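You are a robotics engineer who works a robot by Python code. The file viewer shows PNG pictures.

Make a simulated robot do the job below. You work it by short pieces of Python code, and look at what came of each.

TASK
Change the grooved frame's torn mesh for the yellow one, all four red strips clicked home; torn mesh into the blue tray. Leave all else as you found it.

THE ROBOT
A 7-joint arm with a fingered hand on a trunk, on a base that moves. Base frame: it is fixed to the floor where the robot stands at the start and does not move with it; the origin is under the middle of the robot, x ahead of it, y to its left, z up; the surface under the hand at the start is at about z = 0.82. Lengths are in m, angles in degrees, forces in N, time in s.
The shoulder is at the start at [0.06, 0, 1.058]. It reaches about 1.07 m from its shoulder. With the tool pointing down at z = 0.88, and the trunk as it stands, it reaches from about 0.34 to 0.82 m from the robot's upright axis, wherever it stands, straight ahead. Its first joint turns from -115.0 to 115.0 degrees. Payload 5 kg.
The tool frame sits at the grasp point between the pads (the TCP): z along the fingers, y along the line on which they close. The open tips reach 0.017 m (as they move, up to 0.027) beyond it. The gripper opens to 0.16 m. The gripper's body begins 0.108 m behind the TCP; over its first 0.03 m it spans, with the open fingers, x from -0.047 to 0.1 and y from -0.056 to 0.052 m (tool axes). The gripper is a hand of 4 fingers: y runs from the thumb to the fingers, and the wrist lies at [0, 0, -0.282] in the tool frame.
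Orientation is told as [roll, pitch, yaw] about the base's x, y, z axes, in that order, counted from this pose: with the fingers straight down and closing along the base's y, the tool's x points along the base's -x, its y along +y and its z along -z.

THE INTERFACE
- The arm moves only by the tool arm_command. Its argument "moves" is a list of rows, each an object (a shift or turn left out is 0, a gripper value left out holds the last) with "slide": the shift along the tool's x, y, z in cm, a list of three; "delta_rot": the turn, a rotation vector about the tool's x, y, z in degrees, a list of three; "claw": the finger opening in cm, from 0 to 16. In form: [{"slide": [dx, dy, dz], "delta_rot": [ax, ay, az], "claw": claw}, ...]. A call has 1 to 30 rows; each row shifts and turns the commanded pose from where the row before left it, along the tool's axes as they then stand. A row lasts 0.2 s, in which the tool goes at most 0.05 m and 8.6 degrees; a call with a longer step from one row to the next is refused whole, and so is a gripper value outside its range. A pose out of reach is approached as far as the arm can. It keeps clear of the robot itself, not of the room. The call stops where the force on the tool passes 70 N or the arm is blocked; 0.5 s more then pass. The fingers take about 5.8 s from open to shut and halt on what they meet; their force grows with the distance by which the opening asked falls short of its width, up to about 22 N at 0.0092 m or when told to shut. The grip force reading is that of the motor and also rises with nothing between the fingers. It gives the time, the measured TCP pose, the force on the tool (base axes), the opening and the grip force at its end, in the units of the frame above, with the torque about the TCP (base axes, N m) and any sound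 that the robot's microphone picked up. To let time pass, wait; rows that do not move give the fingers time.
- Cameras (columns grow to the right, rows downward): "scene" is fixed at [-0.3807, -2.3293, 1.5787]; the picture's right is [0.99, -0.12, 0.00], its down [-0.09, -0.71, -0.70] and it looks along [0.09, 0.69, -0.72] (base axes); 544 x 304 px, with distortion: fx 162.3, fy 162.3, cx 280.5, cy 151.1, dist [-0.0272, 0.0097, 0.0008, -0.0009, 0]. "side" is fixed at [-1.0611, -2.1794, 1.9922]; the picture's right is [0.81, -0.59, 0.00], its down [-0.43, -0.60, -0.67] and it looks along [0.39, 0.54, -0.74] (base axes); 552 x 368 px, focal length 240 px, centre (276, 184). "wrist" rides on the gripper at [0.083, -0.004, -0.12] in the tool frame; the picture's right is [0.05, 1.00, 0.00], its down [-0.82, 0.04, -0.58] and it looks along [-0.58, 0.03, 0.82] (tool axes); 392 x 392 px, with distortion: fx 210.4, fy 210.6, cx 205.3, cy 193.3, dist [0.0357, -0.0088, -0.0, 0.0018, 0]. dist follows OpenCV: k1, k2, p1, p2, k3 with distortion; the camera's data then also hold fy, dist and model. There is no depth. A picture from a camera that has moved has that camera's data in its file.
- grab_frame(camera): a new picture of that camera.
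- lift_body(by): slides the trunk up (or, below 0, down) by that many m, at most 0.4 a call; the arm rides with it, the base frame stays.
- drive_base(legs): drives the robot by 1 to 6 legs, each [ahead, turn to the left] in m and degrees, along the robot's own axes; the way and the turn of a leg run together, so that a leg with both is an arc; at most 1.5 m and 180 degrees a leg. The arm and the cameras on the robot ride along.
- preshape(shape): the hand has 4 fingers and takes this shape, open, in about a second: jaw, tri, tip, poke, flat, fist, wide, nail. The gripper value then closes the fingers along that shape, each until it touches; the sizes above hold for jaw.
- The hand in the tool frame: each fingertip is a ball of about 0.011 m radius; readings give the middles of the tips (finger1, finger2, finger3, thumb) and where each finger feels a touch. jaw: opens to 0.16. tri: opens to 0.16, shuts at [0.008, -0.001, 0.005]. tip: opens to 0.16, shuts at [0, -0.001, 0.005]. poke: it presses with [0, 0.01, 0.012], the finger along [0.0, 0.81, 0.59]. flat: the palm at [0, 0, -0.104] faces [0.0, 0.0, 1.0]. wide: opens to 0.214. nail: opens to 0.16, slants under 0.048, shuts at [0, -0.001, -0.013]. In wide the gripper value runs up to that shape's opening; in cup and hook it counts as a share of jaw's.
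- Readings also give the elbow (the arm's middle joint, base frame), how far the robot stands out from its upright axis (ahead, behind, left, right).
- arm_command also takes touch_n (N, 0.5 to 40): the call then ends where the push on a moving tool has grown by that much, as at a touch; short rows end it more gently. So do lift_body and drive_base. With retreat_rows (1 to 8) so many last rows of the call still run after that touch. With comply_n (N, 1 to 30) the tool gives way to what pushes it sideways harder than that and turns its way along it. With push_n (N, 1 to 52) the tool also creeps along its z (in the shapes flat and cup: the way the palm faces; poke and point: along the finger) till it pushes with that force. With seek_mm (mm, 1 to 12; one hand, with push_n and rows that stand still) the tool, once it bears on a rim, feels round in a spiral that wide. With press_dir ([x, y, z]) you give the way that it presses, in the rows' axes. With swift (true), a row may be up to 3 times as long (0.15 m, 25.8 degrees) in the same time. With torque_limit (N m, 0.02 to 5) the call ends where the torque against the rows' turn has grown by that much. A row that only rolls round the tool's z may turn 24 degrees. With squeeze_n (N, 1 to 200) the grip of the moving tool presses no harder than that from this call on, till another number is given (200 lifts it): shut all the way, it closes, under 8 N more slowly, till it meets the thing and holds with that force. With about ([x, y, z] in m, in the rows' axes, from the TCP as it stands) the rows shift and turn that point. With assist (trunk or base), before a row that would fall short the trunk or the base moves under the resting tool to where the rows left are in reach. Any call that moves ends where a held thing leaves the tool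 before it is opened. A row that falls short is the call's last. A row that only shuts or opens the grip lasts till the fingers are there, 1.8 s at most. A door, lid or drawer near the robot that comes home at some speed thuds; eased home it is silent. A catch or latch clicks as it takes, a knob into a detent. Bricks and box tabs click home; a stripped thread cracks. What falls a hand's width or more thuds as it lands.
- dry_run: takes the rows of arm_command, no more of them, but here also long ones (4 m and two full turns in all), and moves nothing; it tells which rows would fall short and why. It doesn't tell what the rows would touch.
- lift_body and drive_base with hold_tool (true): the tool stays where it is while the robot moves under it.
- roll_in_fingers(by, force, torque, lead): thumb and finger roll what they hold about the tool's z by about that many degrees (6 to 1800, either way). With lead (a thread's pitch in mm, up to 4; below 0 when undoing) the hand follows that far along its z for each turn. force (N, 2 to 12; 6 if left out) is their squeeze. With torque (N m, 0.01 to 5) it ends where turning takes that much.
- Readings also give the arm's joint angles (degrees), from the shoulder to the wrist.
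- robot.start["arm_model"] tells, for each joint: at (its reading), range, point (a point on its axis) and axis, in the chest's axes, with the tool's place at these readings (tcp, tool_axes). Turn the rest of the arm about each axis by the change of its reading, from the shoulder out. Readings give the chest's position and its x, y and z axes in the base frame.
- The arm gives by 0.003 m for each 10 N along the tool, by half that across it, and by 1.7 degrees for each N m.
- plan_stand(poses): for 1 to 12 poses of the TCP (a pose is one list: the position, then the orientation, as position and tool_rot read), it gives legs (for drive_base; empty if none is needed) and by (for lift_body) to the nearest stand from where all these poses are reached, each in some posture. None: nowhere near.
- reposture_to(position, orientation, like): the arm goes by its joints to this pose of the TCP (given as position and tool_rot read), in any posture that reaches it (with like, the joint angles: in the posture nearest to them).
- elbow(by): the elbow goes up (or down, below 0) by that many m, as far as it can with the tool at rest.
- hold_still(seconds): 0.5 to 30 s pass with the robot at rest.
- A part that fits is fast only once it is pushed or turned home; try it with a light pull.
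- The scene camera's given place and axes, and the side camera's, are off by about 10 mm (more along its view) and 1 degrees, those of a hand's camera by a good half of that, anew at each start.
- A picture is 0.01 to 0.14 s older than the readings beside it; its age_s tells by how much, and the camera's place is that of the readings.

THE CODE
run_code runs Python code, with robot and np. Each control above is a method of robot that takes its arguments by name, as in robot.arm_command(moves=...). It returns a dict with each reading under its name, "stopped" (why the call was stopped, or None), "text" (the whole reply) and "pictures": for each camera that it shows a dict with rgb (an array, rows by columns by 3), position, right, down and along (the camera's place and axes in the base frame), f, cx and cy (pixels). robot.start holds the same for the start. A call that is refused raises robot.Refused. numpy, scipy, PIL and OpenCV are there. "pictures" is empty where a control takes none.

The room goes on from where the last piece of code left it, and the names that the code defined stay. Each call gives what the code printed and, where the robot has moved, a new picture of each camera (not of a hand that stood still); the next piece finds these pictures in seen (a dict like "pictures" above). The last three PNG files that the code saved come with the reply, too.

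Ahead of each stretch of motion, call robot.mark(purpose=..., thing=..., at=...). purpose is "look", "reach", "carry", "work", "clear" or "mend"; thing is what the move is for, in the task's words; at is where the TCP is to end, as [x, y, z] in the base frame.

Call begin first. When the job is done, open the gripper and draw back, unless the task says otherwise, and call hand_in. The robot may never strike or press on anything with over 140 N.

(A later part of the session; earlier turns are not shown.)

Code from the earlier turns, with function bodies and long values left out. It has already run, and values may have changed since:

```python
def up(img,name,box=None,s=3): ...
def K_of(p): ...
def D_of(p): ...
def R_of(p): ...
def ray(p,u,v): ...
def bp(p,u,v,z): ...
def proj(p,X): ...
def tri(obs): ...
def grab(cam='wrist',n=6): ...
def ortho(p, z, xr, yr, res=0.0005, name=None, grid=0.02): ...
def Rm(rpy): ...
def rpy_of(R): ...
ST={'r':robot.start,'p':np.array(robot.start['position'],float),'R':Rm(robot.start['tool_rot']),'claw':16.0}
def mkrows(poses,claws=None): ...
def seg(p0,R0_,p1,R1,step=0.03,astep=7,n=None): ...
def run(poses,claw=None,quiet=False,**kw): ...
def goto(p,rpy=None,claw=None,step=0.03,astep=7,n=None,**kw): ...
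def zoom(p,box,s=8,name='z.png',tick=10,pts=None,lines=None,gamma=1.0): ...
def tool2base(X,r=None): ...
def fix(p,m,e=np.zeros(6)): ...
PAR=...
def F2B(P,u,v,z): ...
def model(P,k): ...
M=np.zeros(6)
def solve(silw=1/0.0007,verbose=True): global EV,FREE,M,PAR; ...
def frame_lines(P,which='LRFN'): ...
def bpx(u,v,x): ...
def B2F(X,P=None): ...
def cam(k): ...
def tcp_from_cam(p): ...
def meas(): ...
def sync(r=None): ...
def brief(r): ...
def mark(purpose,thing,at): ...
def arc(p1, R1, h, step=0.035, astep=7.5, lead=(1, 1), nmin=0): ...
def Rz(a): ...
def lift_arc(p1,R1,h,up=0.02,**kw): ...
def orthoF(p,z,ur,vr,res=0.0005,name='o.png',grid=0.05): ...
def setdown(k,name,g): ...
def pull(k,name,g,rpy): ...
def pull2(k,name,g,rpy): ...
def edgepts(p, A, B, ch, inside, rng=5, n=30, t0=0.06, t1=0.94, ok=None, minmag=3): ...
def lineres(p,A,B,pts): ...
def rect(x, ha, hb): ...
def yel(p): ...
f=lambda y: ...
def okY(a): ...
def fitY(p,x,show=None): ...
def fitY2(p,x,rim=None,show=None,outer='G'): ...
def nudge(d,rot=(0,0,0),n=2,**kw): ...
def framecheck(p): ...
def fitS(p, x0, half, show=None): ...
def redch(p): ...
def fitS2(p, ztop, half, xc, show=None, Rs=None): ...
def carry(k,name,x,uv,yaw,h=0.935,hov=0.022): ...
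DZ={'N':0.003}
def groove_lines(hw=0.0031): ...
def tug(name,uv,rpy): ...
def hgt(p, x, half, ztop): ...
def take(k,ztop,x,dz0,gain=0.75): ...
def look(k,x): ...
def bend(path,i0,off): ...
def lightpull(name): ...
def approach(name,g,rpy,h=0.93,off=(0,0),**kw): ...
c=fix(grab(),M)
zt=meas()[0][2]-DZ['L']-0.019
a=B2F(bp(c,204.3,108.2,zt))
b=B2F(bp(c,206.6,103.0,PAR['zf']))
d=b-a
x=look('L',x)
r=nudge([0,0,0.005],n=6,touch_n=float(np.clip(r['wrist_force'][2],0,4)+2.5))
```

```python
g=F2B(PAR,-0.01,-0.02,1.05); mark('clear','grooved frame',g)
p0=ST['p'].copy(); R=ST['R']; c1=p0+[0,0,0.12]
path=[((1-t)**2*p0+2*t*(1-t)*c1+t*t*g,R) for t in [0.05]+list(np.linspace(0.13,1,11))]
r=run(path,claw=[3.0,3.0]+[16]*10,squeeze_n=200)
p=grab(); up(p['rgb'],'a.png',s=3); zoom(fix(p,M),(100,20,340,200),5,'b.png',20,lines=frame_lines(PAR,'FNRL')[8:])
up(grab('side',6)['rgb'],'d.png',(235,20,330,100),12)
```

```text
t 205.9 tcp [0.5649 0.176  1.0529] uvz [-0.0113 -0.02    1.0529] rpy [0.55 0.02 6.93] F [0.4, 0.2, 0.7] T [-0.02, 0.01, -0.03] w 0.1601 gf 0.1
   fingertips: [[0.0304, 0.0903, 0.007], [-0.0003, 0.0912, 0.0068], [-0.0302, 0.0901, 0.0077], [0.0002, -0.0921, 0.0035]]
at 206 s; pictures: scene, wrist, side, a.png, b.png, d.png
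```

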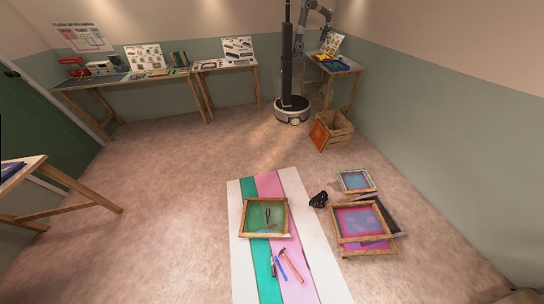

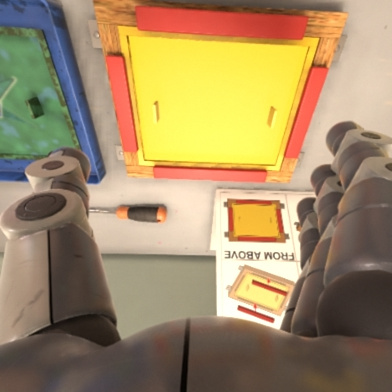

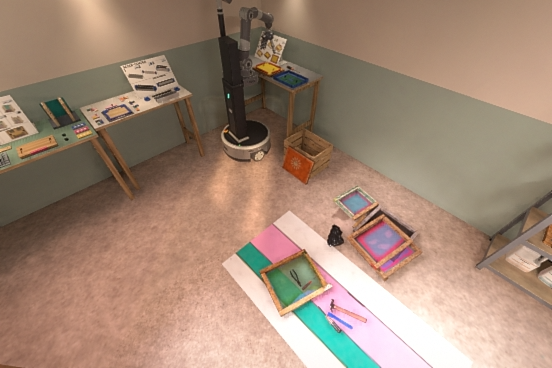

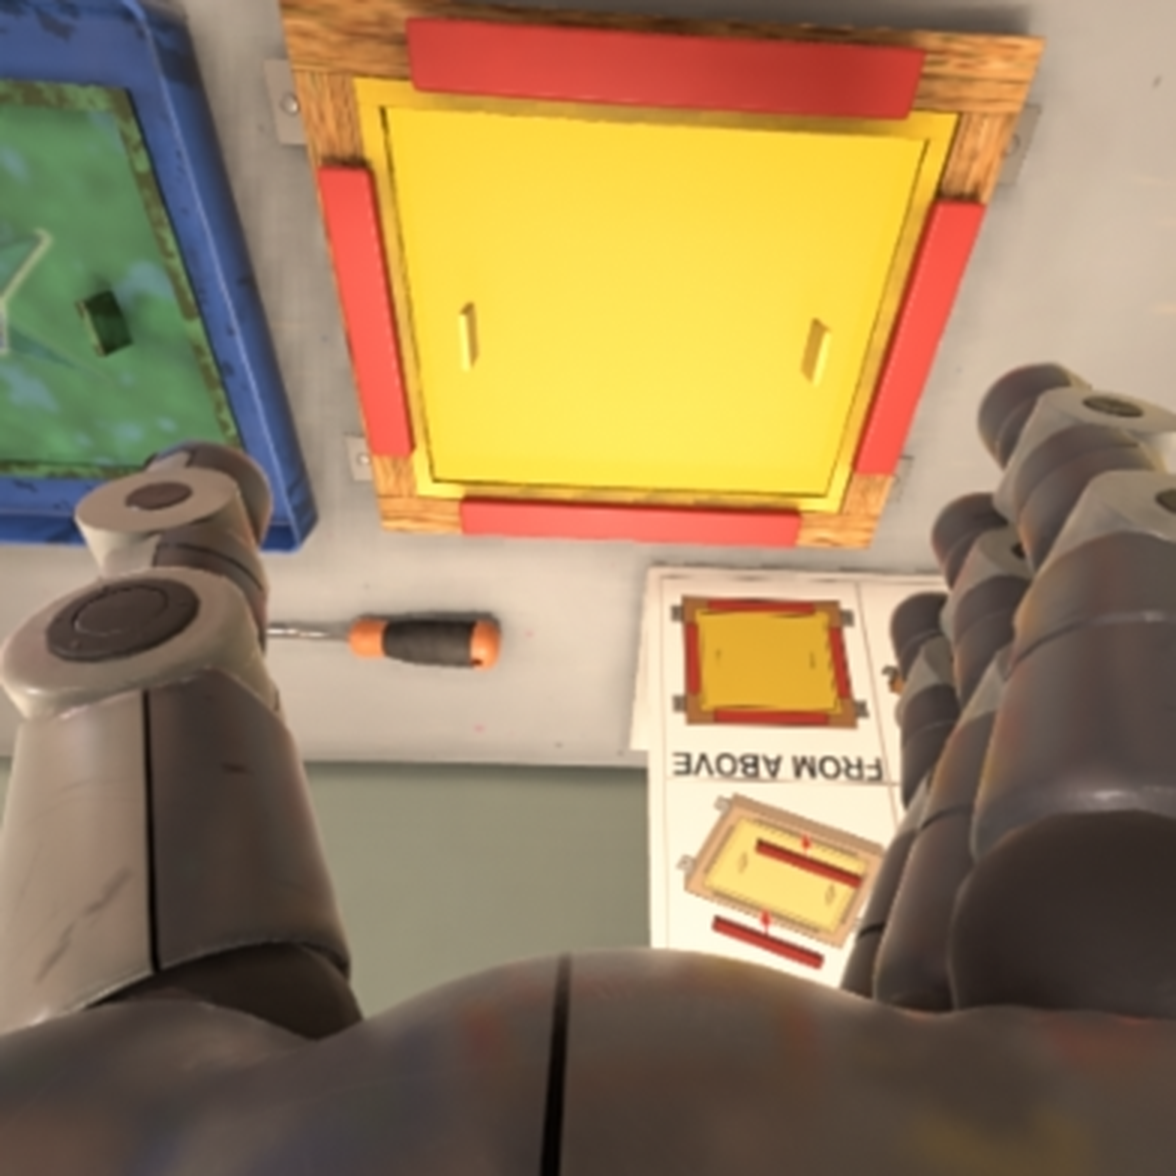

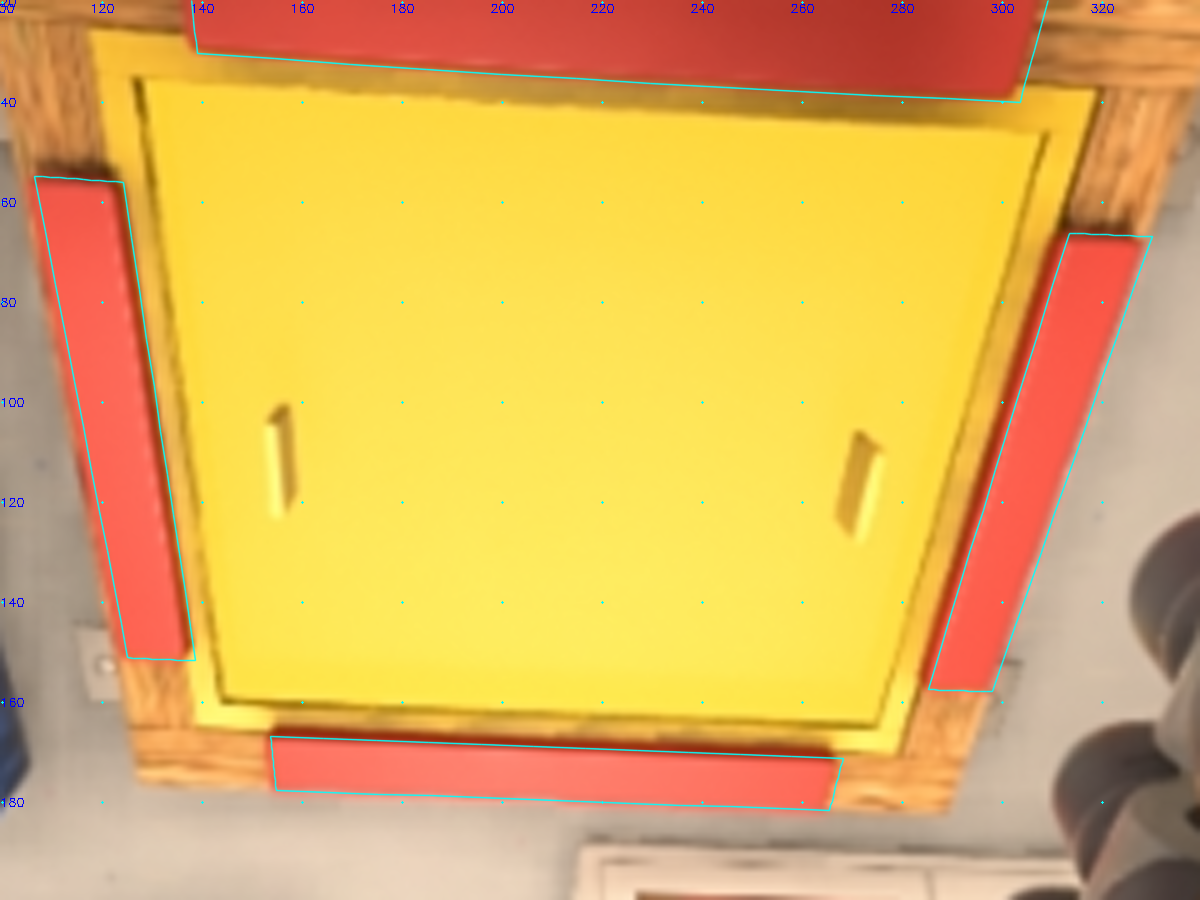

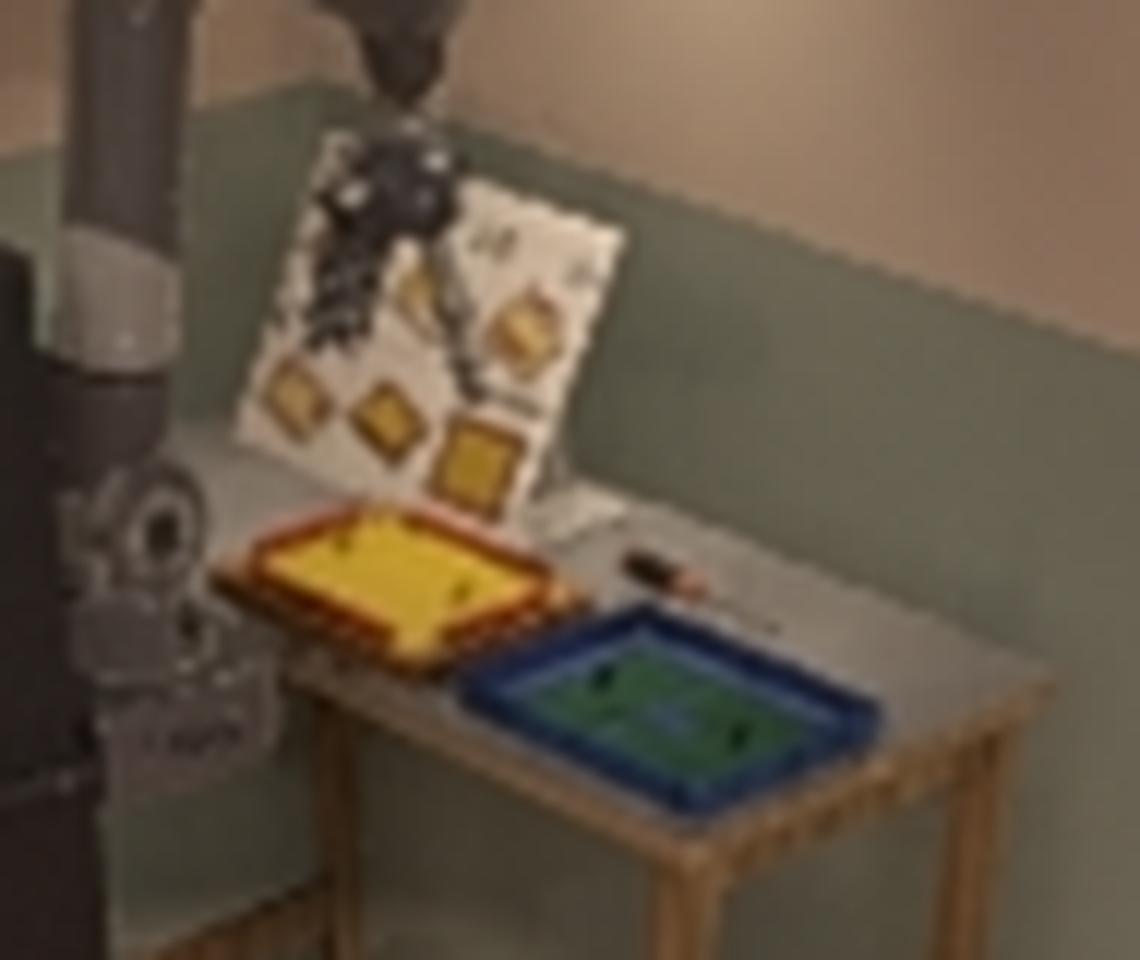

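Request:
hand_in()

```text
Handed in.
```

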